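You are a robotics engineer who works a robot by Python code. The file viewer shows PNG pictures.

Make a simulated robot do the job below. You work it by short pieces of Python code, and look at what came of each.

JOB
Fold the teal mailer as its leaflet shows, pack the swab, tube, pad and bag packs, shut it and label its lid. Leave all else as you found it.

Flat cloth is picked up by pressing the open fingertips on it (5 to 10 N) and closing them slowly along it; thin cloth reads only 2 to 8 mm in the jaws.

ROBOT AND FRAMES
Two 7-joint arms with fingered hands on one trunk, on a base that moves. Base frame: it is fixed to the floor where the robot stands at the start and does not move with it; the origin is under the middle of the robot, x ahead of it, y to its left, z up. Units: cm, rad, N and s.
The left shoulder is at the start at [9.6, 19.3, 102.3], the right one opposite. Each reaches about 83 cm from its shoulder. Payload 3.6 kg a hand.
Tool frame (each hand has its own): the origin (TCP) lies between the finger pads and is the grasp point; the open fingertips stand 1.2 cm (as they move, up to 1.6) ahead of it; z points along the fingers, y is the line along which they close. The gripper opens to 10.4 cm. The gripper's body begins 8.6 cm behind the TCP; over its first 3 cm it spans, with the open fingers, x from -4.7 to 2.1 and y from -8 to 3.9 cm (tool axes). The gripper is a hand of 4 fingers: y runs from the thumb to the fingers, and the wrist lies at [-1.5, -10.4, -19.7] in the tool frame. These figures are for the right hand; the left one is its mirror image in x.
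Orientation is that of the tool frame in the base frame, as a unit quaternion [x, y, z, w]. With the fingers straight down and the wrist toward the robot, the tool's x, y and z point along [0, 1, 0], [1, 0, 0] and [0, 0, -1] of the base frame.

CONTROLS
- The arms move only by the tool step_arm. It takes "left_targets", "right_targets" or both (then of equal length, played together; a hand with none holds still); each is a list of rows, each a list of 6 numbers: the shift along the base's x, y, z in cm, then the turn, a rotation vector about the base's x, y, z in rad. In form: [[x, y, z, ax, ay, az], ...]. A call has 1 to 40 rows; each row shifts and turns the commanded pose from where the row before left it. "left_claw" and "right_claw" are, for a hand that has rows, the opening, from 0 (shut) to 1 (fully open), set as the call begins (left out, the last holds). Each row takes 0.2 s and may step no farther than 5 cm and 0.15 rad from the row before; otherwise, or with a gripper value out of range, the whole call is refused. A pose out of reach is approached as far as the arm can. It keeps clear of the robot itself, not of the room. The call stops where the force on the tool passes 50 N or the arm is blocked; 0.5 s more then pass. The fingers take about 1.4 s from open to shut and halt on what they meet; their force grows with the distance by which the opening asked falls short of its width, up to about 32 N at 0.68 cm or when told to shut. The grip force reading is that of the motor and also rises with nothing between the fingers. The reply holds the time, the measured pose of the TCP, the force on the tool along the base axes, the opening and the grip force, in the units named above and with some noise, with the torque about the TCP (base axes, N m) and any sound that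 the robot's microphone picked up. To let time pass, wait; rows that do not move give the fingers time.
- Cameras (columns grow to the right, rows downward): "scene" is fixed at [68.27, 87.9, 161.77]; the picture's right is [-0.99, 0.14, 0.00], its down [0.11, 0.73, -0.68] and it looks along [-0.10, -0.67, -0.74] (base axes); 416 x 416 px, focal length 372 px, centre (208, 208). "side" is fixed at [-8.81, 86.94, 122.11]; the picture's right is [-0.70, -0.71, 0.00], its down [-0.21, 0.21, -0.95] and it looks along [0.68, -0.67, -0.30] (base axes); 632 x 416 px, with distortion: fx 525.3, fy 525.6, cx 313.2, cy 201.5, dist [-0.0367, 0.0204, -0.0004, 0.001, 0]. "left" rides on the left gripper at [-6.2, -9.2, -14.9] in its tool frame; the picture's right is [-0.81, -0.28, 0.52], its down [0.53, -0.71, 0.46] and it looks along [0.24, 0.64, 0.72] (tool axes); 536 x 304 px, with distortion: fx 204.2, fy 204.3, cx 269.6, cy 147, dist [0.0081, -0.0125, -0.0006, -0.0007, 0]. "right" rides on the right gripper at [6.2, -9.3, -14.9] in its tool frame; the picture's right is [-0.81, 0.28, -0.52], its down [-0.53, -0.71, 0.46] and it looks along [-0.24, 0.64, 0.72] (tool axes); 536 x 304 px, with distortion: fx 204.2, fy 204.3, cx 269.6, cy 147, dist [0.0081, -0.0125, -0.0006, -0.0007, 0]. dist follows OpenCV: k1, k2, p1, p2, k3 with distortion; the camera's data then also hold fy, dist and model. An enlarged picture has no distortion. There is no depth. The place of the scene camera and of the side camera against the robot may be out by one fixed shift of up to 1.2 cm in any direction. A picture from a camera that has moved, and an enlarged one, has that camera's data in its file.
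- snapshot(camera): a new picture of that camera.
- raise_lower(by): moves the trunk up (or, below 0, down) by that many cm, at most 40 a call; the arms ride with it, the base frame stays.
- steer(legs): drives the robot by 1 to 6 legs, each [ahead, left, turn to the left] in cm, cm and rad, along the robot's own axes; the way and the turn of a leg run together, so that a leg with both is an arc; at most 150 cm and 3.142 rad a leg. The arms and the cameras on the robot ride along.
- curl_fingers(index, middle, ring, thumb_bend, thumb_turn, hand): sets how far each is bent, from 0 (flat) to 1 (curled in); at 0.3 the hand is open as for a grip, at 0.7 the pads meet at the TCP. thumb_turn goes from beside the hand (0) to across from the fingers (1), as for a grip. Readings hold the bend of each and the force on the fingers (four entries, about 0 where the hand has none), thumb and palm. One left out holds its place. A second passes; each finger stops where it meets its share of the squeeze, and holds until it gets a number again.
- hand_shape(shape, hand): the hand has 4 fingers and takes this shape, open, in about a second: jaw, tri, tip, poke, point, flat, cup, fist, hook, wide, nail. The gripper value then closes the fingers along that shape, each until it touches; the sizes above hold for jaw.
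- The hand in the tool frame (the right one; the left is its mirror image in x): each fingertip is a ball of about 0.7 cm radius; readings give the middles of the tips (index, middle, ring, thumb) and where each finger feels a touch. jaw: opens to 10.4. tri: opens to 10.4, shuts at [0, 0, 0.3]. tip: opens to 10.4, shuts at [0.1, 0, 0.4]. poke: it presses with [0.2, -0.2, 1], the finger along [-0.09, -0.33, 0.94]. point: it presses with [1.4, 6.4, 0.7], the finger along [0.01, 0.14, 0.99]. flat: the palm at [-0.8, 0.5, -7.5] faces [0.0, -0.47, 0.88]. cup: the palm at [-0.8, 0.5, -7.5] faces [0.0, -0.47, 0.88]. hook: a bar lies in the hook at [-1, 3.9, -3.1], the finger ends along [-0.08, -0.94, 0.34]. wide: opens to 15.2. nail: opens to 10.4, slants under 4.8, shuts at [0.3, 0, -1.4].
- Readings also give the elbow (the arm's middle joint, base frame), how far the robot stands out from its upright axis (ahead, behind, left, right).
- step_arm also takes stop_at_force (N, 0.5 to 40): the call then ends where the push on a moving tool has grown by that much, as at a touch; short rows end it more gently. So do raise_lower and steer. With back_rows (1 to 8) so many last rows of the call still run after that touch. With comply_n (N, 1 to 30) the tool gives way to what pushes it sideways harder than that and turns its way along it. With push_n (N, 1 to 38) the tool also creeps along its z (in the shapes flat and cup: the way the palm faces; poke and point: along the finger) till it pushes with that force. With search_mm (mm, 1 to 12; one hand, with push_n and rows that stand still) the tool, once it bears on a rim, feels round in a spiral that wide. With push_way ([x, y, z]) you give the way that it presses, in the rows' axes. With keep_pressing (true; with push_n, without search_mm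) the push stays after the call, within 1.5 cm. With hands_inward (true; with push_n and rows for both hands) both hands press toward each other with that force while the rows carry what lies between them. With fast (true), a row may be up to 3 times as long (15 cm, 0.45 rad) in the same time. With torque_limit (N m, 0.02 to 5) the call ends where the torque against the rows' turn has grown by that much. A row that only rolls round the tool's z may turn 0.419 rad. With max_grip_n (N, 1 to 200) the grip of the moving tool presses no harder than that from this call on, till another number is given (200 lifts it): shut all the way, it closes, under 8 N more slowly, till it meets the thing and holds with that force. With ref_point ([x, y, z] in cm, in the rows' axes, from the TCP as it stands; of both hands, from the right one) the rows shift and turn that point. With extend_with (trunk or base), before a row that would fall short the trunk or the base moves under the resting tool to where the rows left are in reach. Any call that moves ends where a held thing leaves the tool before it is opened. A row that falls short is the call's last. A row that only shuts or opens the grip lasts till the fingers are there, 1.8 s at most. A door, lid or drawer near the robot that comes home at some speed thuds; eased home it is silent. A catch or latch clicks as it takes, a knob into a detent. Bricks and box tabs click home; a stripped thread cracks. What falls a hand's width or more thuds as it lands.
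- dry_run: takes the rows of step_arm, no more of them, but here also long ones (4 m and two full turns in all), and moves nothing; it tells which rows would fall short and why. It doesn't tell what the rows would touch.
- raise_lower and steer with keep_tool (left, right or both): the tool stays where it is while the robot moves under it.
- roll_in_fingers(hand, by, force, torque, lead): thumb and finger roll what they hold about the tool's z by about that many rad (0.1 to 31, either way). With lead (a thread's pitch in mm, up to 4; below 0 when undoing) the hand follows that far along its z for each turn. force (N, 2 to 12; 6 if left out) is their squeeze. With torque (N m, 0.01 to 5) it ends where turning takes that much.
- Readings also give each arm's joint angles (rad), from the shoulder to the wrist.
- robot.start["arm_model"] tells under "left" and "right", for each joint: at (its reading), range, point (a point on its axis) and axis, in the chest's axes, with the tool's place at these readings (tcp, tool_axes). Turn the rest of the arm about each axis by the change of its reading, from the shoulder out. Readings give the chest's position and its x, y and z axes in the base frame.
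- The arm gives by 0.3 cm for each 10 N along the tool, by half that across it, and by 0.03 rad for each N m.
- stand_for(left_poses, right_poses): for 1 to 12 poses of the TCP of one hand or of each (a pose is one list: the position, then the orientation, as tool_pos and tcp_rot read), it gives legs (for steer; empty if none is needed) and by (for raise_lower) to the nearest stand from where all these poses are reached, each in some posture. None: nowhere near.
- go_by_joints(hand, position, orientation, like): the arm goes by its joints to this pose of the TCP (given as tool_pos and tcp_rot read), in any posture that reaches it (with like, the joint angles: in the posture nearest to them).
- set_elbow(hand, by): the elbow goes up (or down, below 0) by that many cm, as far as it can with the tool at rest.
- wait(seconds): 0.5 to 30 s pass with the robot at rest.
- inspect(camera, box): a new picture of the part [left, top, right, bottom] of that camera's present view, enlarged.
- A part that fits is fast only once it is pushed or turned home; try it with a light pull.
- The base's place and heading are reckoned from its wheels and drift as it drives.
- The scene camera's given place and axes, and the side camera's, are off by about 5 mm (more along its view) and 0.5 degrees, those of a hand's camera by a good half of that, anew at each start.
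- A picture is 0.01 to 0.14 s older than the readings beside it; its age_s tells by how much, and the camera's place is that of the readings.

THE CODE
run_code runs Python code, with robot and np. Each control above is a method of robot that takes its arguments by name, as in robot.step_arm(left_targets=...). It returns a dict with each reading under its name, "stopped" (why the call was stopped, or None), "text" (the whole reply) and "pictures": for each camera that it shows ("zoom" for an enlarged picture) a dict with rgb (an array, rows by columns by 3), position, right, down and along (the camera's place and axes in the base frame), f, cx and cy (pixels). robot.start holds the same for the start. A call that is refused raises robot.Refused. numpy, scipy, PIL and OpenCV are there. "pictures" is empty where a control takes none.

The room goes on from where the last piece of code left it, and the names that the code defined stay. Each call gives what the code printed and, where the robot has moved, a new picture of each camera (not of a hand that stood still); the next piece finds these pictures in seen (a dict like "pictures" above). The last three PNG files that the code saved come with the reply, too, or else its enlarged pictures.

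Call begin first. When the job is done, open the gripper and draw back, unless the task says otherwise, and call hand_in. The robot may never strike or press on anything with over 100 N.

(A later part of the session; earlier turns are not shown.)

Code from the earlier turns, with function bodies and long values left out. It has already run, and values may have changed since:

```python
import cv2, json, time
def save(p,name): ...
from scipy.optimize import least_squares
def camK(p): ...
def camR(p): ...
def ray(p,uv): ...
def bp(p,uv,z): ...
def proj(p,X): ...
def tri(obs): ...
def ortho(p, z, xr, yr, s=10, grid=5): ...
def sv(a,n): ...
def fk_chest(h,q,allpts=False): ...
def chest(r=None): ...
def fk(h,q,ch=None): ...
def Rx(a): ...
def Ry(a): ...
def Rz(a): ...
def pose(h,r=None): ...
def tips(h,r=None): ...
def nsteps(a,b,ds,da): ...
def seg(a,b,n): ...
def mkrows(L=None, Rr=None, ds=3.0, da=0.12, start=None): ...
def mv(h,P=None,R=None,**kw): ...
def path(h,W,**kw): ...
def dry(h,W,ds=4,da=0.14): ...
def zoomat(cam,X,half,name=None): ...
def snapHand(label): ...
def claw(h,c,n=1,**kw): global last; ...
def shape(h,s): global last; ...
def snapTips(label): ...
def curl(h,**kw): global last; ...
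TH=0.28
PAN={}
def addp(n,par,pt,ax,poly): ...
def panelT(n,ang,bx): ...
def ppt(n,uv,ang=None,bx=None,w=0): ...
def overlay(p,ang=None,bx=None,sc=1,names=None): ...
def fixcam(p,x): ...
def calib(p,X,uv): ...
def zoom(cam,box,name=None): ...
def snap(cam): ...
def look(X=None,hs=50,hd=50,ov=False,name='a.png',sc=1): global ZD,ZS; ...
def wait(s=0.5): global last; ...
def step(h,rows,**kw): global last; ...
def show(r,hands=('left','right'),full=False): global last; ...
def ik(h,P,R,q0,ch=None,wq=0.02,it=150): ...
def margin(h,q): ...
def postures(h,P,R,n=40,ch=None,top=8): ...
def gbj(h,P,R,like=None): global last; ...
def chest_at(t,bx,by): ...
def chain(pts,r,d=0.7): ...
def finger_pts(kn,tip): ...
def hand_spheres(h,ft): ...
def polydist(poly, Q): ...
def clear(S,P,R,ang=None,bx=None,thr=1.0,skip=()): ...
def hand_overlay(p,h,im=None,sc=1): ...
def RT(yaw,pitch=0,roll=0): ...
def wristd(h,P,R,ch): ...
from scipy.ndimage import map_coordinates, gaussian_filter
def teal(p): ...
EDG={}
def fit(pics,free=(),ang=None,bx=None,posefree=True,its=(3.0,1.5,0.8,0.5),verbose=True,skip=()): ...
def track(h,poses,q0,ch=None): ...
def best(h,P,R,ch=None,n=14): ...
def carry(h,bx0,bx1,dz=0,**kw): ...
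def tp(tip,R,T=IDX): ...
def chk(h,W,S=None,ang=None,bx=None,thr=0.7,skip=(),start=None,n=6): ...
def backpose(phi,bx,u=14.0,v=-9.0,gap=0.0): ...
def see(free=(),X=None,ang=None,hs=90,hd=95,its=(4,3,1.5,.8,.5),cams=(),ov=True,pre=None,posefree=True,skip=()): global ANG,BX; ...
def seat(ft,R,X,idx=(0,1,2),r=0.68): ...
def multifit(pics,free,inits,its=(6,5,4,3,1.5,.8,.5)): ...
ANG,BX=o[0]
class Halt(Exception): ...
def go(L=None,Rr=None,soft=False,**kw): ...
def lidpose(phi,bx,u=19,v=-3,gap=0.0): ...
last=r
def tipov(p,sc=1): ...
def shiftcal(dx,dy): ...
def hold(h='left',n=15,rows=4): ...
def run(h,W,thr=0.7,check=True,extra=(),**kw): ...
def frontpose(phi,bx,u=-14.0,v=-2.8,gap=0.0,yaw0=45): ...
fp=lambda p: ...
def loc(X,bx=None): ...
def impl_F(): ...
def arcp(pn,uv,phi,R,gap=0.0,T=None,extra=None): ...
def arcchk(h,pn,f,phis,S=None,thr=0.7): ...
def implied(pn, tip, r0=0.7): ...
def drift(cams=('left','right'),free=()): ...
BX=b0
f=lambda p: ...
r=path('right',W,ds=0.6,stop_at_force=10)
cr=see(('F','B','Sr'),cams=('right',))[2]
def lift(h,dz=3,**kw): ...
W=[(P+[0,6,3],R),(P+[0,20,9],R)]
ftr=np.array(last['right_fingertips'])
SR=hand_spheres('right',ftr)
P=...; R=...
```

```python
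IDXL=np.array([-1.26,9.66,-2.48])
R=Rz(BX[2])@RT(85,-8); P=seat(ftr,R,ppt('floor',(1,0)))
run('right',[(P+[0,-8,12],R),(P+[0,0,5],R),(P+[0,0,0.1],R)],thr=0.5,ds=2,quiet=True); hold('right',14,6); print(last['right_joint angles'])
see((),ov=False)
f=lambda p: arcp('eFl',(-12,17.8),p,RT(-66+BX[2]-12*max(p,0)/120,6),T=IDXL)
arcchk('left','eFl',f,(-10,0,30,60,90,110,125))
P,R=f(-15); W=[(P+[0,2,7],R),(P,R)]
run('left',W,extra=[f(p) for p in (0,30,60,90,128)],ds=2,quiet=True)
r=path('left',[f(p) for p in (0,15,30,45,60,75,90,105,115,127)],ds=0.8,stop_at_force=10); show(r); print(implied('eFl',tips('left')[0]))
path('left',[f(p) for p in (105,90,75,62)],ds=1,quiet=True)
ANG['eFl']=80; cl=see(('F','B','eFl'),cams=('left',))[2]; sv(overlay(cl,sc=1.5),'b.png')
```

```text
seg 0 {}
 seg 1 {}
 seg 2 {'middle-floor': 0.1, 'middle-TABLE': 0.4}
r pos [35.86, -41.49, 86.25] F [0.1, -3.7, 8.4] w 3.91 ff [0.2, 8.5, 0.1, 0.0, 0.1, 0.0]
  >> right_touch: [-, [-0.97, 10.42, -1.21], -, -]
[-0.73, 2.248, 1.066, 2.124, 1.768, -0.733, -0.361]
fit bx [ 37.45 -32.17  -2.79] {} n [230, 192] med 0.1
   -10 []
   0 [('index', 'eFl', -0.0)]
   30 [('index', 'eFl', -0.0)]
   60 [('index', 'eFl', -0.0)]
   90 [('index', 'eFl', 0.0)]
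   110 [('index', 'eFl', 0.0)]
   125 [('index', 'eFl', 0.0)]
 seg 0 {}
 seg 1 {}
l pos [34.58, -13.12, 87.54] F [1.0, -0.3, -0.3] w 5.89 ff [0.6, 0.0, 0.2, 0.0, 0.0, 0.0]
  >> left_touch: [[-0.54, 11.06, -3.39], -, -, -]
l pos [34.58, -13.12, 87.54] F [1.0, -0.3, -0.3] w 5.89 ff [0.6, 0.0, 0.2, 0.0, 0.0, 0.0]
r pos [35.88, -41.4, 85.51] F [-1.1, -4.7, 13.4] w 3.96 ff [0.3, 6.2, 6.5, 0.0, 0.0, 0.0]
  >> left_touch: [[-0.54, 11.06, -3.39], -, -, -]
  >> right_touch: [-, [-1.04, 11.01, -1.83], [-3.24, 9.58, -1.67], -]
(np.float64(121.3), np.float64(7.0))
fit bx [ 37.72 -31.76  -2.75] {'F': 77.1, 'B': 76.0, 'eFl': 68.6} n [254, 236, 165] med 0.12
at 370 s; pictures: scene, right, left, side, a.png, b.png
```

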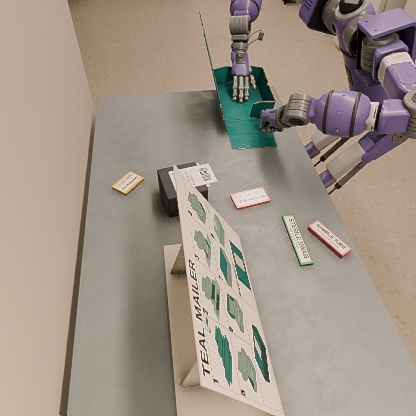

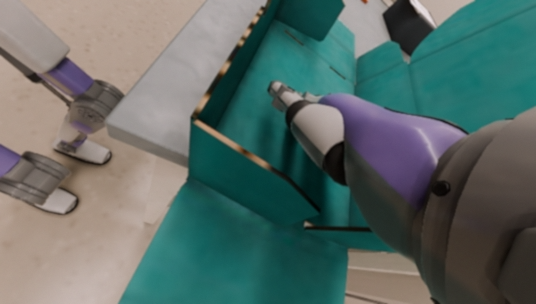

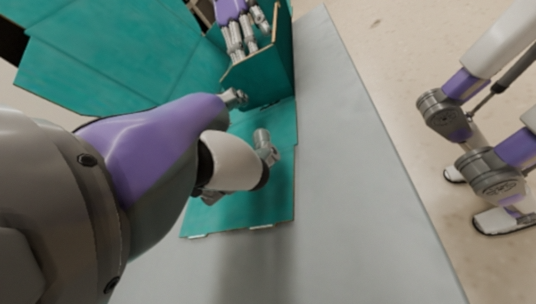

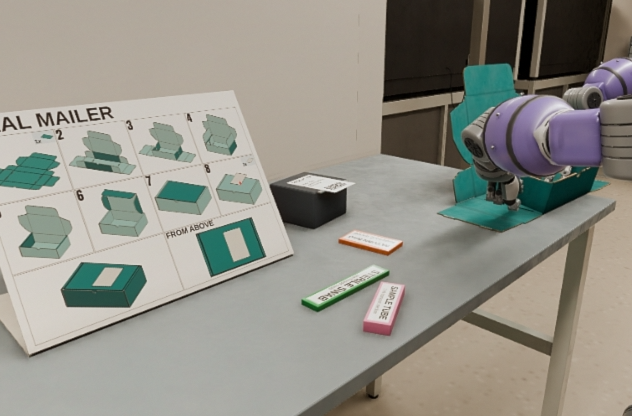

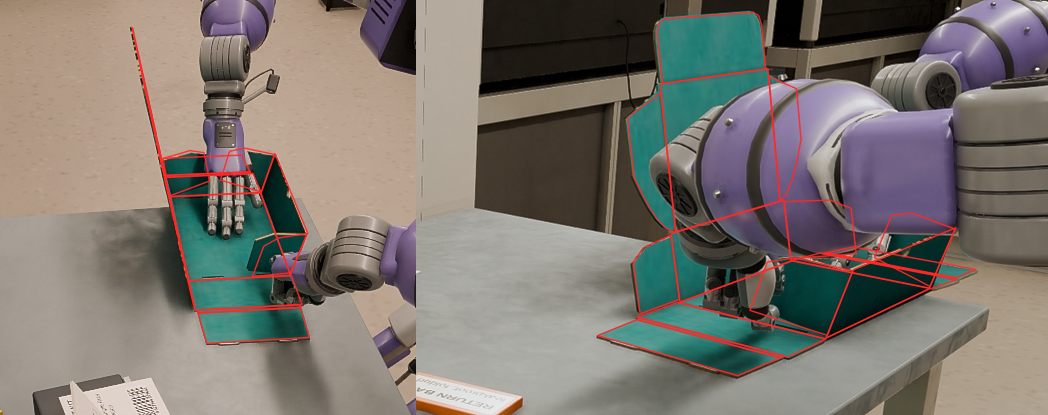

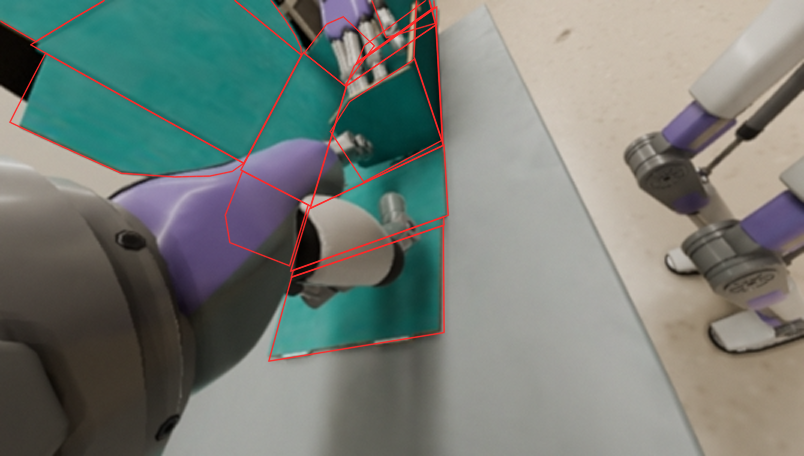

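```python
ANG['eFl']=76
f=lambda p: arcp('eBl',(11.8,17.8),p,RT(-103+BX[2]+25*max(p,0)/120,8),T=IDXL,extra={'B':ANG['B']+8*np.sin(np.radians(min(max(p,0),120)*1.5))})
arcchk('left','eBl',f,(-12,0,30,60,90,110,128))
P,R=f(-14); P1,R1=pose('left'); W=[(P1+[0,7,2],R1),(P+[0,6,1],R),(P,R)]
run('left',W,extra=[f(p) for p in (0,30,60,90,130)],ds=2,quiet=True)
r=path('left',[f(p) for p in (0,15,30,45,60,75,90,105,115,130)],ds=0.8,stop_at_force=10); show(r); print(implied('eBl',tips('left')[0]))
path('left',[f(p) for p in (105,90,75,62)],ds=1,quiet=True)
P,R=pose('left'); mv('left',P+[-1,8,7],R,quiet=True)
ANG['eBl']=78; cl=see(('F','B'),cams=('left',))[2]; sv(overlay(cl,sc=1.5),'b.png'); zoomat('scene',ppt('floor',(0,4))+[0,0,3],40,'c.png');
```

```text
-12 []
   0 [('index', 'eBl', 0.0)]
   30 [('index', 'eBl', -0.2)]
   60 [('index', 'eBl', -0.2)]
   90 [('index', 'eBl', 0.0)]
   110 [('index', 'eBl', 0.0)]
   128 [('index', 'eBl', -0.1)]
 seg 0 {}
 seg 1 {}
 seg 2 {}
left hand would fall short: row 2 (row 2: the arm is stretched; short by 1.0 cm and 0.035 rad; another posture of the arm reaches the last pose; with extend_with the robot looks for a place from which the rows are in reach)
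left fingertips at the last pose, as now bent (base frame): [[42.2, -22.8, 91.2], [42.2, -11.9, 93.1], [43.6, -11.4, 93.6], [40.2, -16.6, 90.6]]
Traceback (most recent call last):
  File "code65", line 5, in <module>
    run('left',W,extra=[f(p) for p in (0,30,60,90,130)],ds=2,quiet=True)
    ~~~^^^^^^^^^^^^^^^^^^^^^^^^^^^^^^^^^^^^^^^^^^^^^^^^^^^^^^^^^^^^^^^^^
  File "code53", line 10, in run
    if 'every row' not in t: print(t); raise Halt('dry')
                                       ^^^^^^^^^^^^^^^^^
Halt: dry
at 370 s; pictures: scene, side
```

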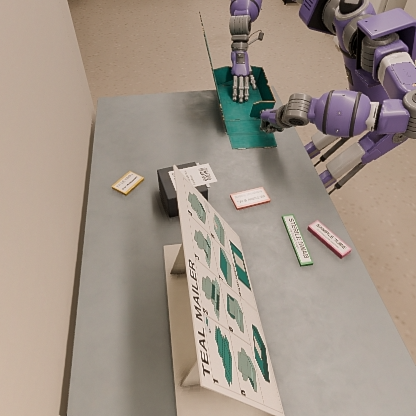

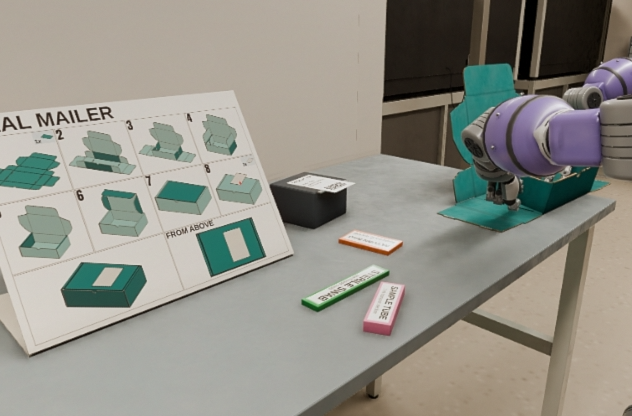

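```python
f=lambda p: arcp('eBl',(11.8,17.8),p,RT(-94+BX[2]+16*max(p,0)/120,3),T=IDXL,extra={'B':ANG['B']+8*np.sin(np.radians(min(max(p,0),120)*1.5))})
arcchk('left','eBl',f,(-12,0,30,60,90,110,128))
P,R=f(-12); P1,R1=pose('left'); W=[(P1+[0,6,1],R1),(P+[-1,4,0],R),(P,R)]
run('left',W,extra=[f(p) for p in (0,30,60,90,130)],ds=2,quiet=True)
r=path('left',[f(p) for p in (0,15,30,45,60,75,90,105,115,130)],ds=0.8,stop_at_force=10); show(r); print(implied('eBl',tips('left')[0]))
path('left',[f(p) for p in (105,90,75,62)],ds=1,quiet=True)
P,R=pose('left'); mv('left',P+[-1,8,7],R,quiet=True)
ANG['eBl']=78; cl=see(('F','B'),cams=('left',))[2]; sv(overlay(cl,sc=1.5),'b.png'); zoomat('scene',ppt('floor',(0,4))+[0,0,3],40,'c.png');
```

```text
-12 []
   0 [('index', 'eBl', -0.2)]
   30 [('index', 'eBl', -0.2)]
   60 [('index', 'eBl', -0.2)]
   90 [('index', 'eBl', 0.0)]
   110 [('index', 'eBl', 0.0)]
   128 [('index', 'eBl', -0.1)]
 seg 0 {}
 seg 1 {}
 seg 2 {'index-eBl': 0.6}
l pos [41.43, -13.12, 88.43] F [-0.7, 1.5, -0.4] w 4.47 ff [0.7, 0.1, 0.0, 0.0, 0.0, 0.1]
  >> left_touch: [[-0.65, 9.74, -1.46], -, -, -]
l pos [41.43, -13.12, 88.43] F [-0.7, 1.5, -0.4] w 4.47 ff [0.7, 0.1, 0.0, 0.0, 0.0, 0.1]
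r pos [35.81, -41.37, 84.69] F [-0.2, -0.3, 7.3] w 4.21 ff [0.0, 4.1, 5.0, 0.0, 0.1, 0.0]
  >> left_touch: [[-0.65, 9.74, -1.46], -, -, -]
  >> right_touch: [-, [-0.85, 10.71, -2.79], [-3.3, 10.41, -2.73], -]
(np.float64(124.5), np.float64(5.2))
fit bx [ 38.   -31.26  -6.88] {'F': 81.8, 'B': 69.7} n [182, 204, 151] med 0.12
at 385 s; pictures: scene, right, left, side, a.png, b.png, c.png
```

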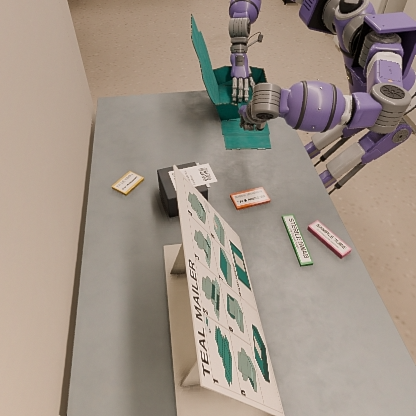

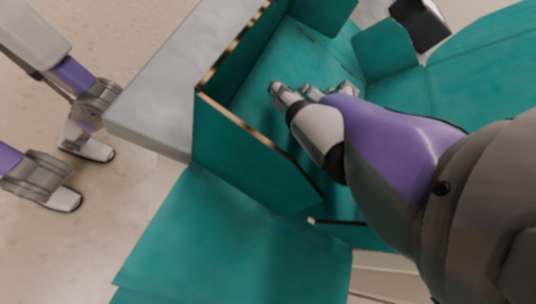

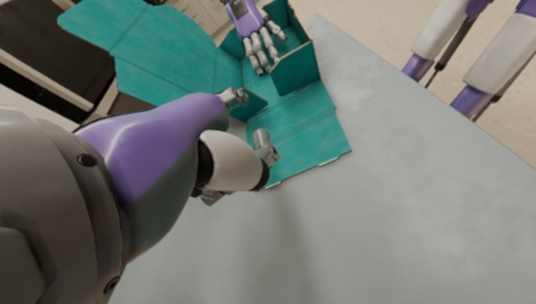

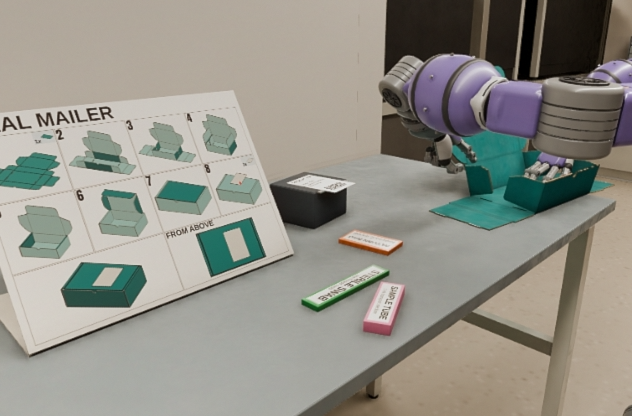

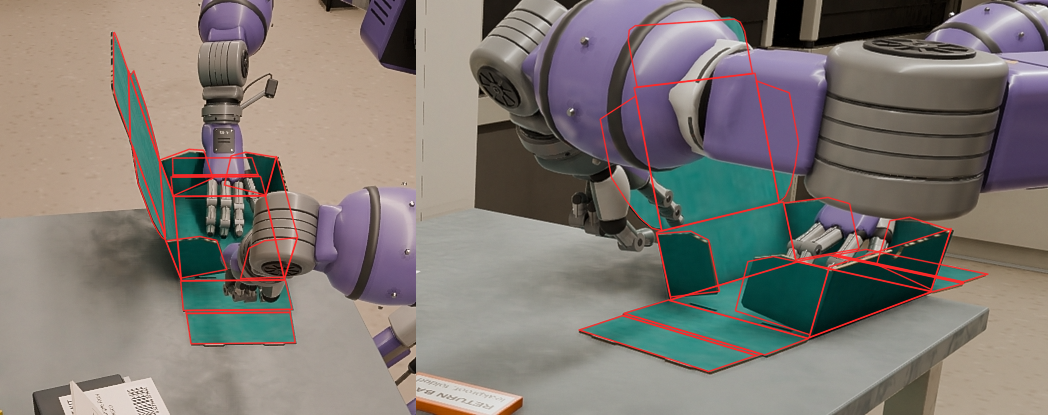

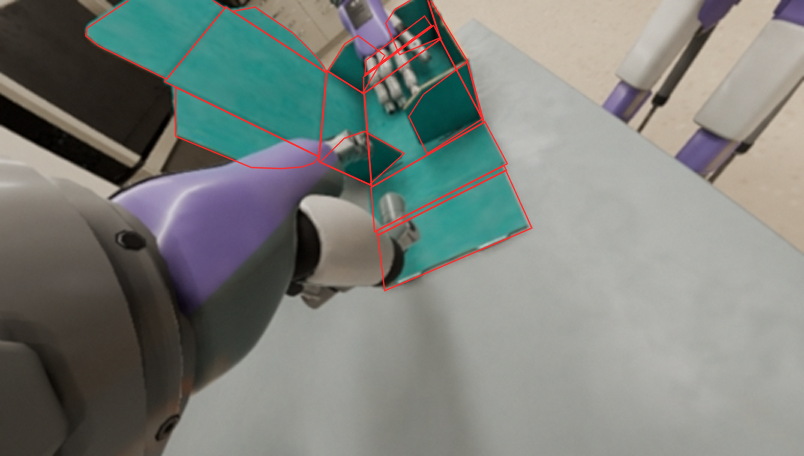

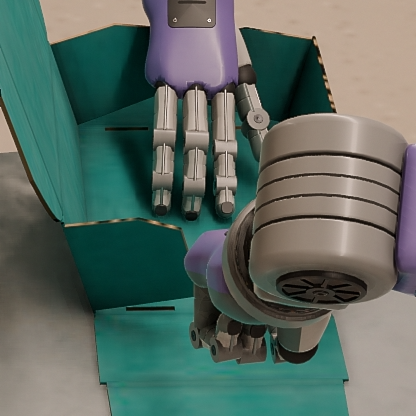

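```python
lift('right',3.5); P,R=pose('right'); run('right',[(P+[0,-3,9],R),(P+[0,-22,12],R)],thr=0.3,ds=2,quiet=True)
see(('F','B'),ov=False)
Rn=RT(-90+BX[2],33)
def earpress(pn,wall,u):
    top=lambda a: ppt(pn,(u,16.4),{**ANG,wall:a})
    W=[tp(top(a)+Rz(BX[2])@[0,-1.8,dz],Rn,IDXL) for a,dz in ((ANG[wall],3),(ANG[wall],1.0),(82,0.7),(91,0.65))]
    chk('left',W[:2],thr=0.5); t=dry('left',W); assert 'every row' in t,t
    path('left',W[:2],ds=1.5,quiet=True); r=path('left',W[2:],ds=0.3,stop_at_force=4,soft=True); show(r,['left'])
    see(('F','B'),ang={wall:88},ov=False,pre=(wall,))
    lift('left',4); see(('F','B'),ang={wall:84},pre=(wall,))
earpress('eBl','B',14.7)
```

```text
seg 0 {}
 seg 1 {}
fit bx [ 37.95 -31.16  -6.77] {'F': 81.2, 'B': 69.5} n [189, 180] med 0.08
 seg 0 {}
 seg 1 {}
l pos [44.74, -13.82, 86.37] F [1.1, 0.5, 0.0] w 5.5 ff [0.1, 0.0, 0.0, 0.0, 0.2, 0.1]
l pos [44.74, -13.82, 86.37] F [1.1, 0.5, 0.0] w 5.5 ff [0.1, 0.0, 0.0, 0.0, 0.2, 0.1]
fit bx [ 38.7  -31.14  -4.76] {'F': 74.6, 'B': 80.3} n [294, 94] med 0.12
fit bx [ 38.66 -31.29  -4.94] {'F': 74.6, 'B': 80.0} n [264, 123] med 0.08
at 398 s; pictures: scene, right, left, side, a.png
```

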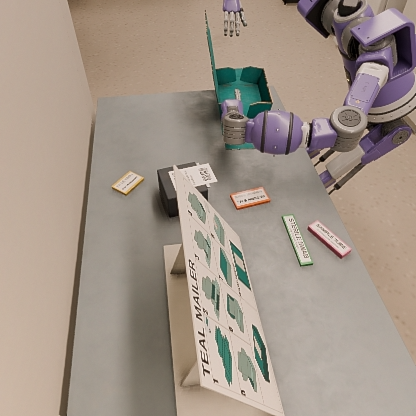

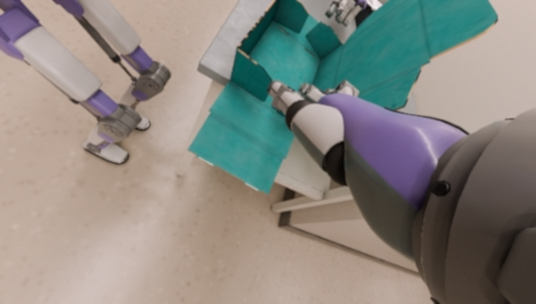

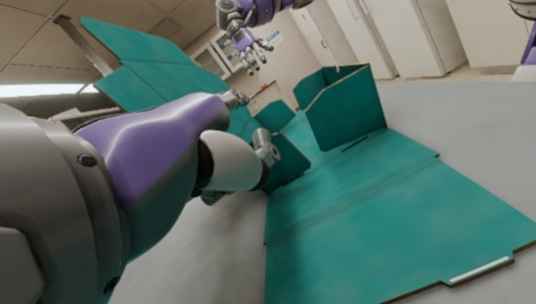

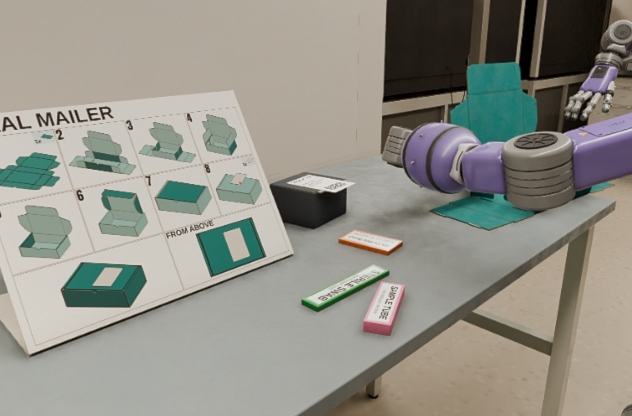

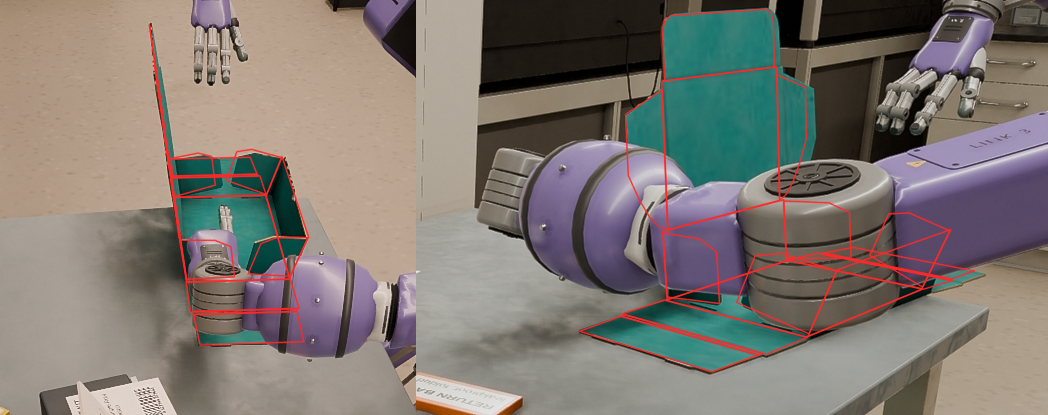

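```python
P,R=pose('left'); W=[(P+[-2,8,8],RT(-90,10))]; run('left',W,ds=2,quiet=True)
shape('left','jaw'); claw('left',0.45,3); shape('right','jaw'); wait(0.8)
print(last['left_fingertips'],last['right_fingertips'])
SJ=hand_spheres('right',last['right_fingertips']); FTJ=np.array(last['right_fingertips'])
def sidepose(h,Sang,psi,r,pitch,yawoff=0,gap=0,ft=None,u=0.0,Sp=None):
    n='r' if h=='right' else 'l'; sg=-1 if h=='right' else 1
    a={**ANG,'S'+n:Sang,'P'+n:psi/2,'I'+n:psi/2}; R=RT(BX[2]-sg*(90-yawoff),pitch)
    Rp,t=panelT('I'+n,a,BX); nrm=Rp[:,2]; Sp=Sp or hand_spheres(h,ft)
    P=ppt('I'+n,(u,sg*(20.5+r)),a,w=-(TH+0.7))-R@ft[1]
    C=np.vstack([Sp[k] for k in ('index','middle','ring')]); Lc=(C[:,:3]@R.T+P-t)@Rp
    on=polydist(PAN['I'+n]['poly'],Lc[:,:2])<0.3
    pen=(Lc[on,2]+C[on,3]+TH).max()
    return (P-nrm*(pen+gap),R),a
SEQ=[(-3,0,0.5,58,12),(15,0,1,60,12),(30,0,2,62,10),(45,0,3.5,64,8),(60,0,4.5,64,5),(75,0,5,62,2),(90,0,5,58,0),(90,25,5,50,0),(90,50,5,42,0),(90,75,5,33,0),(90,95,5,25,0)]
W=[]
for s_,p_,r_,pi_,yo in SEQ:
    w,a=sidepose('right',s_,p_,r_,pi_,yo,ft=FTJ,Sp=SJ); W.append(w); print(s_,p_,w[0],clear(SJ,*w,a,BX,0.6))
q=[0.8,0.8,-0.4,1.3,-0.2,1.5,1.3]
for o in track('right',W,q): print(o)
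print(last['right_joint angles'])
```

```text
seg 0 {}
[[-0.53, 2.98, 0.44], [1.07, 3.12, 0.41], [2.63, 3.14, 0.02], [0.02, -3.12, 0.34]] [[0.7, 5.77, 0.15], [-1.07, 5.87, 0.46], [-2.82, 5.96, -0.03], [0.04, -5.97, 0.21]]
-3 0 [ 34.83 -55.05  77.67] [('index', 'Ir', 0.0), ('middle', 'Ir', 0.1), ('ring', 'Ir', 0.1)]
15 0 [ 34.79 -55.85  81.72] [('index', 'Ir', -0.0), ('middle', 'Ir', 0.1), ('ring', 'Ir', 0.4)]
30 0 [ 34.93 -55.86  85.19] [('index', 'Ir', 0.0), ('middle', 'Ir', 0.1), ('ring', 'Ir', 0.3)]
45 0 [ 35.12 -55.18  88.8 ] [('index', 'Ir', 0.0), ('middle', 'Ir', -0.0), ('ring', 'Ir', 0.2)]
60 0 [ 35.41 -53.52  91.71] [('index', 'Ir', 0.1), ('middle', 'Ir', 0.0), ('ring', 'Ir', 0.3)]
75 0 [ 35.78 -50.97  93.79] [('index', 'Ir', 0.2), ('middle', 'Ir', -0.0), ('ring', 'Ir', 0.4)]
90 0 [ 36.14 -48.02  94.73] [('index', 'Ir', 0.3), ('middle', 'Ir', 0.0), ('ring', 'Ir', 0.4)]
90 25 [ 36.29 -46.29  95.19] [('index', 'Ir', 0.3), ('middle', 'Ir', 0.0), ('ring', 'Ir', 0.5)]
90 50 [ 36.43 -44.72  94.77] [('index', 'Ir', 0.3), ('middle', 'Ir', 0.0), ('ring', 'Ir', 0.5)]
90 75 [ 36.52 -43.72  93.74] [('index', 'Ir', 0.3), ('middle', 'Ir', -0.0), ('ring', 'Ir', 0.5)]
90 95 [ 36.54 -43.48  92.71] [('index', 'Ir', 0.2), ('middle', 'Ir', 0.0), ('ring', 'Ir', 0.5)]
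(np.float64(0.0), 0.74, array([ 0.51,  0.98, -0.36,  1.43, -0.34,  1.27,  1.09]), array([  4.09, -76.44,  92.61]))
(np.float64(0.0), 0.75, array([ 0.46,  1.05, -0.29,  1.52, -0.27,  1.25,  1.12]), array([  3.4 , -77.79,  94.56]))
(np.float64(0.0), 0.74, array([ 0.47,  1.09, -0.26,  1.57, -0.22,  1.27,  1.17]), array([  3.67, -78.47,  95.75]))
(np.float64(0.0), 0.75, array([ 0.48,  1.12, -0.23,  1.63, -0.18,  1.26,  1.23]), array([  4.03, -78.99,  96.77]))
(np.float64(0.0), 0.78, array([ 0.56,  1.14, -0.25,  1.69, -0.19,  1.23,  1.3 ]), array([  5.04, -79.25,  97.45]))
(np.float64(0.0), 0.75, array([ 0.67,  1.15, -0.31,  1.76, -0.24,  1.17,  1.4 ]), array([  6.51, -79.23,  97.79]))
(np.float64(0.0), 0.68, array([ 0.79,  1.14, -0.39,  1.83, -0.33,  1.09,  1.51]), array([  8.16, -79.02,  97.98]))
(np.float64(0.0), 0.6, array([ 0.92,  1.18, -0.47,  1.92, -0.46,  0.99,  1.66]), array([  9.28, -79.52,  99.71]))
(np.float64(0.0), 0.53, array([ 1.06,  1.19, -0.58,  1.98, -0.63,  0.93,  1.83]), array([ 10.72, -79.53, 100.77]))
(np.float64(0.0), 0.48, array([ 1.22,  1.18, -0.7 ,  2.03, -0.84,  0.92,  2.04]), array([ 12.38, -79.28, 101.63]))
(np.float64(0.0), 0.46, array([ 1.34,  1.16, -0.79,  2.06, -1.01,  0.96,  2.21]), array([ 13.82, -78.92, 102.22]))
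[-0.374, 1.761, 1.169, 1.85, 2.159, -1.471, -0.956]
at 404 s; pictures: scene, right, left, side
```

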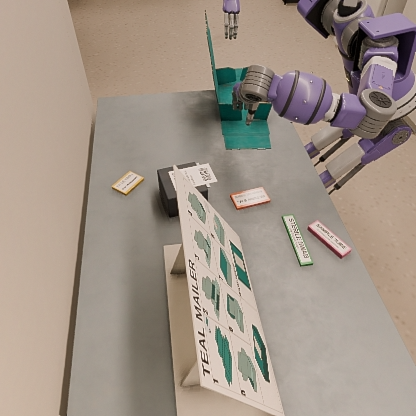

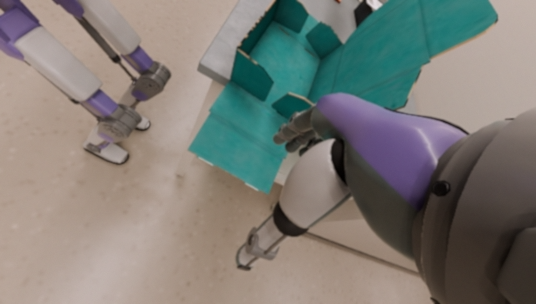

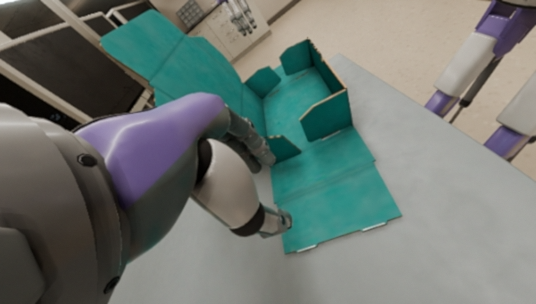

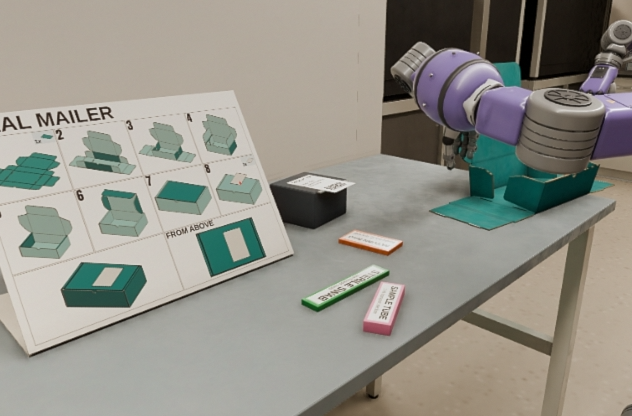

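```python
see(('F','B'),ov=False)
R=RT(-90+BX[2]); P=ppt('floor',(-1,4.5))+[0,0,1.2]
run('left',[(P+[0,0,11],R),(P+[0,0,0.2],R)],thr=0.5,ds=2,quiet=True); hold('left',13,5)
mv('right',[30,-78,102],RT(60,20),quiet=True)
q,e,el=ik('right',np.array([32,-76,96.]),RT(65,45),[0.5,1.2,-0.3,1.5,-0.3,1.2,1.1]); print(q,e)
r=gbj('right',[32,-76,96],RT(65,45),q); show(r,full=True)
see(('F','B'),cams=('right',));
```

```text
fit bx [ 38.7  -31.42  -4.63] {'F': 72.0, 'B': 80.8} n [333, 150] med 0.13
 seg 0 {}
 seg 1 {'index-floor': 0.3, 'middle-floor': 0.3, 'thumb-floor': 0.3}
l pos [38.0, -26.9, 87.47] F [0.3, 1.4, 12.5] w 4.72 ff [9.3, 0.0, 0.0, 0.1, 3.4, 0.1]
  >> left_touch: [[-0.98, 3.08, 1.14], -, -, [-0.39, -3.55, 1.23]]
[ 0.4   1.91 -0.7   1.34  0.48  1.59  0.88] 3.612843698777427e-06
l pos [38.01, -26.82, 87.52] F [-1.4, 0.6, 12.7] w 4.78 ff [3.7, 0.0, 0.0, 0.0, 8.7, 0.0]
   tips [[37.1, -29.9, 87.1], [38.8, -30.0, 87.1], [40.4, -30.2, 87.5], [38.2, -23.7, 87.2]] bend [0.52, 0.52, 0.52, 0.52, 1.0] J [1.89, 0.81, -1.4, 1.95, 1.76, -1.08, -0.61] elb [25.07, 7.88, 106.03]
r pos [32.09, -76.02, 95.97] F [0.4, -0.5, -0.2] w 9.6 ff [0.0, 0.1, 0.0, 0.0, 0.0, 0.0]
   tips [[33.2, -71.9, 99.9], [34.9, -72.4, 99.8], [36.4, -73.4, 100.2], [30.3, -79.7, 91.6]] bend [0.32, 0.3, 0.3, 0.33, 0.97] J [0.38, 1.91, -0.69, 1.34, 0.48, 1.6, 0.88] elb [6.0, -81.05, 119.19]
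  >> left_touch: [[-1.01, 3.34, 1.2], -, -, [-0.33, -3.43, 1.16]]
fit bx [ 38.05 -31.22  -6.57] {'F': 87.4, 'B': 79.0} n [234, 260, 255] med 0.1
at 424 s; pictures: scene, right, left, side, a.png
```

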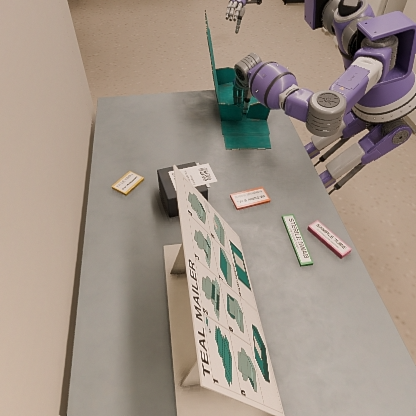

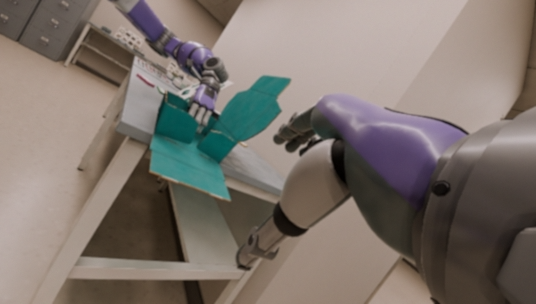

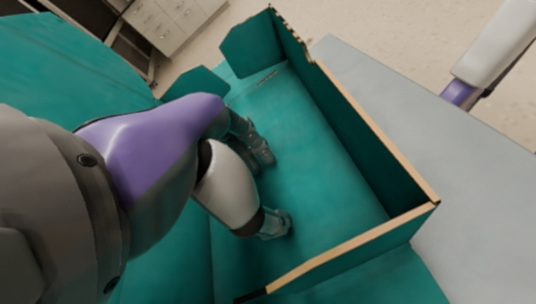

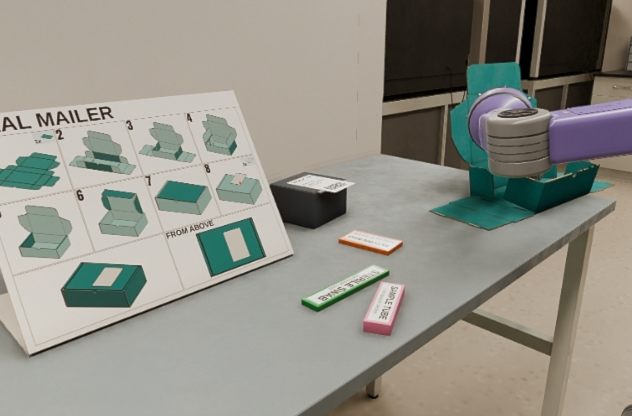

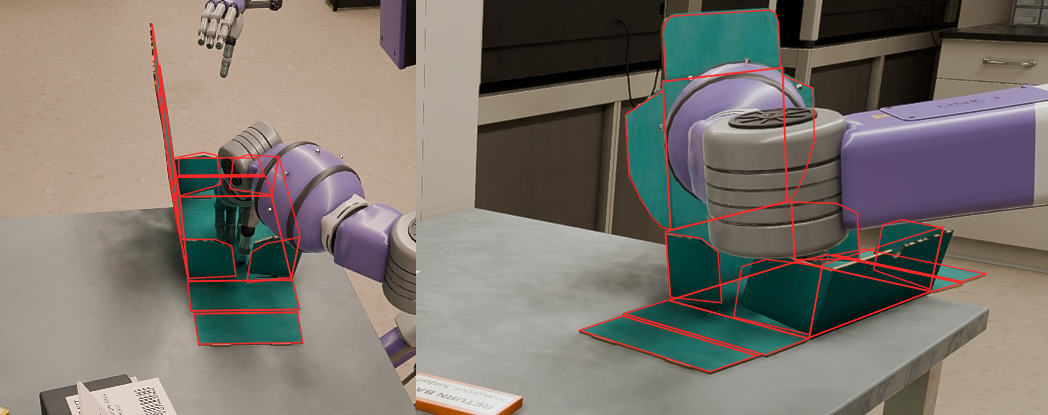

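```python
def silh(p,a,b):
    m=np.zeros(p['rgb'].shape[:2],np.uint8)
    for n,pn in PAN.items():
        R,t=panelT(n,a,b); X=pn['poly']@R.T+t
        Xs=np.vstack([np.linspace(X[i],X[(i+1)%len(X)],5)[:-1] for i in range(len(X))]); Xc=(Xs-p['position'])@camR(p).T
        ok=(Xc[:,2]>1)&((Xc[:,0]**2+Xc[:,1]**2)<5*Xc[:,2]**2)
        if ok.sum()>2: cv2.fillPoly(m,[np.round(proj(p,Xs[ok])*16).astype(np.int32)],1,cv2.LINE_8,4)
    return m
def fit(pics,free=(),ang=None,bx=None,posefree=True,its=(3.0,1.5,0.8,0.5),verbose=True,skip=()):
    ang=dict(ANG if ang is None else ang); bx=list(BX if bx is None else bx)
    def unpack(x):
        a=dict(ang); a.update(dict(zip(free,x[3:]))); return a,(list(x[:3]) if posefree else bx)
    x=np.array(bx+[ang.get(k,0) for k in free],float); x0=x.copy()
    names=[n for n in PAN if n not in skip]
    def world(x):
        a,b=unpack(x); W=[];N=[];T=[]
        for n in names:
            R,t=panelT(n,a,b); E=EDG[n]; W.append((E[:,:3]-[0,0,TH*0.3])@R.T+t); N.append(E[:,3:6]@R.T); T.append(E[:,6:]@R.T)
        return np.vstack(W),np.vstack(N),np.vstack(T)
    for rad in its:
        W,N,T=world(x); obs=[]
        for p in pics:
            tm=teal(p); Xc=(W-p['position'])@camR(p).T; ok=(Xc[:,2]>3)&((Xc[:,0]**2+Xc[:,1]**2)<2.5*Xc[:,2]**2)
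            uv=proj(p,W); tt=proj(p,W+0.05*T)-uv; tt/=np.linalg.norm(tt,axis=1)[:,None]+1e-9; nn=np.c_[tt[:,1],-tt[:,0]]
            nn*=np.sign(((proj(p,W+0.05*N)-uv)*nn).sum(1))[:,None]
            ppc=p['f']/np.maximum(Xc[:,2],1); ok&=(uv[:,0]>3)&(uv[:,1]>3)&(uv[:,0]<tm.shape[1]-4)&(uv[:,1]<tm.shape[0]-4)
            m=silh(p,*unpack(x)); o=uv+nn*np.maximum(0.35*ppc,2.5)[:,None]; ok&=map_coordinates(m,[o[:,1],o[:,0]],order=0,mode='nearest')==0
            s=np.linspace(-1,1,41)[None,:]*np.maximum(rad*ppc,3)[:,None]
            Q=uv[:,None,:]+s[...,None]*nn[:,None,:]
            smp=lambda d: map_coordinates(tm,[(Q[...,1]+d*nn[:,None,1]),(Q[...,0]+d*nn[:,None,0])],order=1,mode='nearest')
            g=smp(-1.5)-smp(1.5); gw=g*(1-0.4*np.abs(np.linspace(-1,1,41)))[None,:]
            k=np.argmax(gw,1); i=np.arange(len(k)); ok&=(g[i,k]>0.3)&(k>0)&(k<40)&(smp(5)[i,k]<0.25)
            obs.append((p,np.where(ok)[0],Q[i,k][ok],nn[ok],ppc[ok]))
        def res(x):
            W,_,_=world(x)
            return np.concatenate([((proj(p,W[ix])-q)*nn).sum(1)/pc for p,ix,q,nn,pc in obs if len(ix)]+[(x-x0)*0.004])
        s=least_squares(res,x,loss='cauchy',f_scale=max(0.1,rad*0.15)); x=s.x
    a,b=unpack(x)
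    if verbose: print('fit bx',np.round(b,2),{k:round(float(a[k]),1) for k in free},'n',[len(o[1]) for o in obs],'med',round(float(np.median(np.abs(s.fun))),2))
    return a,[float(v) for v in b]
ANG['F']=80; see(('F','B'),its=(2,1.5,.8,.5)); fit([snap('right')],free=('F','B'),its=(2,1.5,.8,.5)); fit([snap('left')],free=('F',),its=(2,1.5,.8,.5))
def mkseq(h,SEQ,ft,Sp): return [sidepose(h,s_,p_,r_,pi_,yo,ft=ft,Sp=Sp)[0] for s_,p_,r_,pi_,yo in SEQ]
W=mkseq('right',SEQ,FTJ,SJ); P,R=W[0]
run('right',[(P+[-1,-13,6],R),(P+[-1,-12,-1.5],R),(P+[0,0,-1.5],R)],extra=W,ds=2.5,quiet=True)
r=path('right',W[:5],ds=0.8,stop_at_force=10); show(r)
see(('F','B','Sr'),ang={'Sr':52,'Pr':3,'Ir':3},pre=('Sr',));
```

```text
fit bx [ 38.   -31.27  -6.76] {'F': 80.3, 'B': 79.2} n [190, 222] med 0.06
fit bx [ 38.16 -30.96  -6.44] {'F': 87.7, 'B': 79.0} n [239] med 0.0
fit bx [ 38.21 -31.66  -6.99] {'F': 83.5} n [73] med 0.05
 seg 0 {}
 seg 1 {}
 seg 2 {}
r pos [34.04, -53.36, 91.67] F [0.4, -0.3, -1.5] w 10.33 ff [1.0, 0.0, 0.1, 0.0, 0.0, 0.1]
  >> right_touch: [[1.0, 6.37, 0.66], -, -, -]
l pos [38.09, -27.02, 87.42] F [0.6, -1.3, 11.6] w 4.77 ff [4.7, 1.2, 0.1, 0.1, 5.9, 0.0]
r pos [34.04, -53.36, 91.67] F [0.4, -0.3, -1.5] w 10.33 ff [1.0, 0.0, 0.1, 0.0, 0.0, 0.1]
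  >> left_touch: [[-1.01, 3.33, 1.22], [0.67, 2.85, 1.23], -, [-0.47, -3.56, 1.18]]
  >> right_touch: [[1.0, 6.37, 0.66], -, -, -]
fit bx [ 38.02 -31.26  -6.8 ] {'F': 77.1, 'B': 79.2, 'Sr': 58.9} n [215, 210] med 0.05
at 442 s; pictures: scene, right, side, a.png
```

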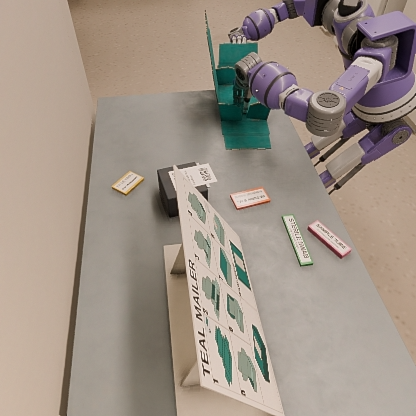

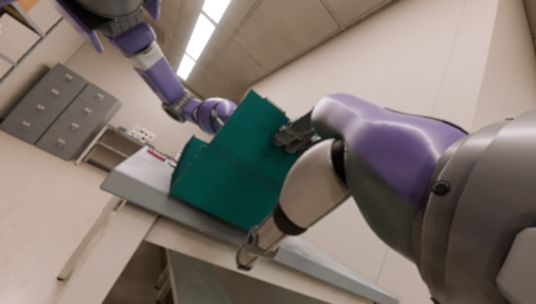

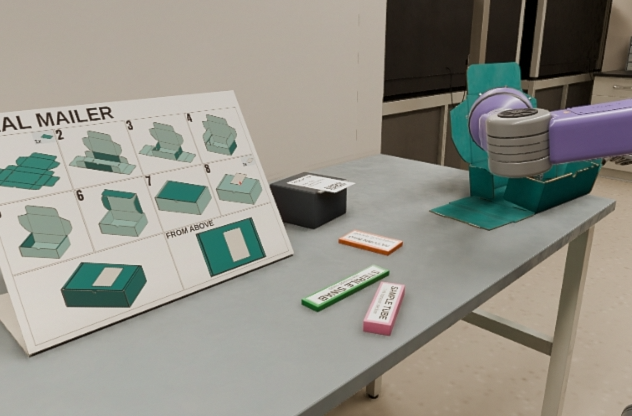

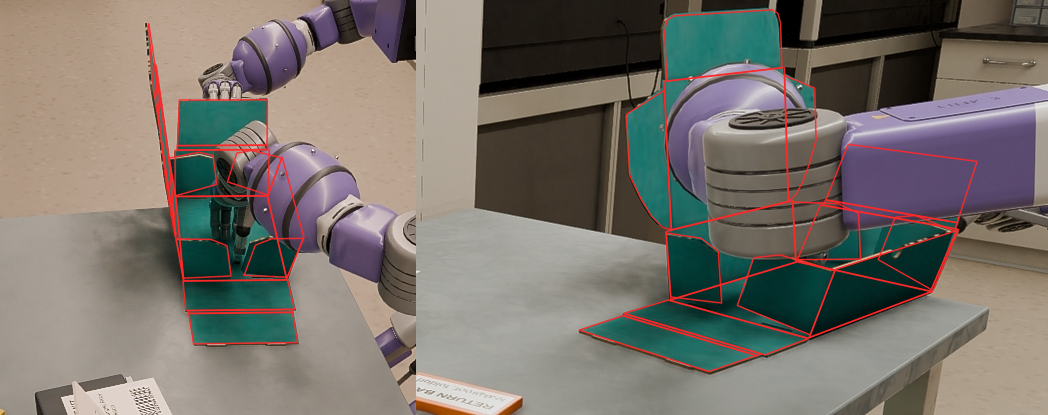

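```python
W=mkseq('right',SEQ,FTJ,SJ)
r=path('right',W[5:8],ds=0.6,stop_at_force=10); show(r); c1=snap('left')
r=path('right',W[8:9],ds=0.6,stop_at_force=10); show(r); c2=snap('left')
ANG.update(eFr=90,eBr=90,Sr=90,Pr=25,Ir=25); see(('F','B'),its=(1.5,.8,.5),hs=60,hd=70,X=ppt('floor',(0,-5))+[0,0,6])
z=zoom('left',[170,0,370,113]); sv(np.vstack([np.hstack([c1['rgb'],c2['rgb']]),np.hstack([z['rgb'][:304],overlay(z)[:304]])]),'b.png')
```

```text
r pos [35.27, -46.16, 95.19] F [0.6, -1.6, -0.3] w 10.26 ff [0.1, 1.7, 0.1, 0.0, 0.0, 0.0]
  >> right_touch: [-, [-0.67, 6.2, 1.21], -, -]
l pos [38.1, -26.99, 87.43] F [0.0, -0.2, 12.9] w 4.75 ff [9.1, 0.8, 0.0, 0.1, 3.5, 0.0]
r pos [35.27, -46.16, 95.19] F [0.6, -1.6, -0.3] w 10.26 ff [0.1, 1.7, 0.1, 0.0, 0.0, 0.0]
  >> left_touch: [[-1.11, 3.2, 1.23], [0.75, 2.87, 1.16], -, [-0.33, -3.51, 1.11]]
  >> right_touch: [-, [-0.67, 6.2, 1.21], -, -]
r pos [35.15, -44.51, 94.74] F [-0.4, -1.4, 1.4] w 10.15 ff [0.0, 2.0, 0.1, 0.0, 0.0, 0.1]
  >> right_touch: [-, [-0.91, 6.09, 1.09], -, -]
l pos [38.09, -26.98, 87.46] F [2.0, 0.4, 11.1] w 4.62 ff [5.0, 0.3, 0.0, 0.2, 6.3, 0.1]
r pos [35.15, -44.51, 94.74] F [-0.4, -1.4, 1.4] w 10.15 ff [0.0, 2.0, 0.1, 0.0, 0.0, 0.1]
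  >> left_touch: [[-1.03, 3.32, 1.2], [0.75, 2.86, 1.21], -, [-0.35, -3.47, 1.2]]
  >> right_touch: [-, [-0.91, 6.09, 1.09], -, -]
fit bx [ 37.94 -31.14  -6.92] {'F': 80.4, 'B': 79.0} n [167, 160] med 0.05
at 447 s; pictures: scene, right, side, a.png, b.png
```

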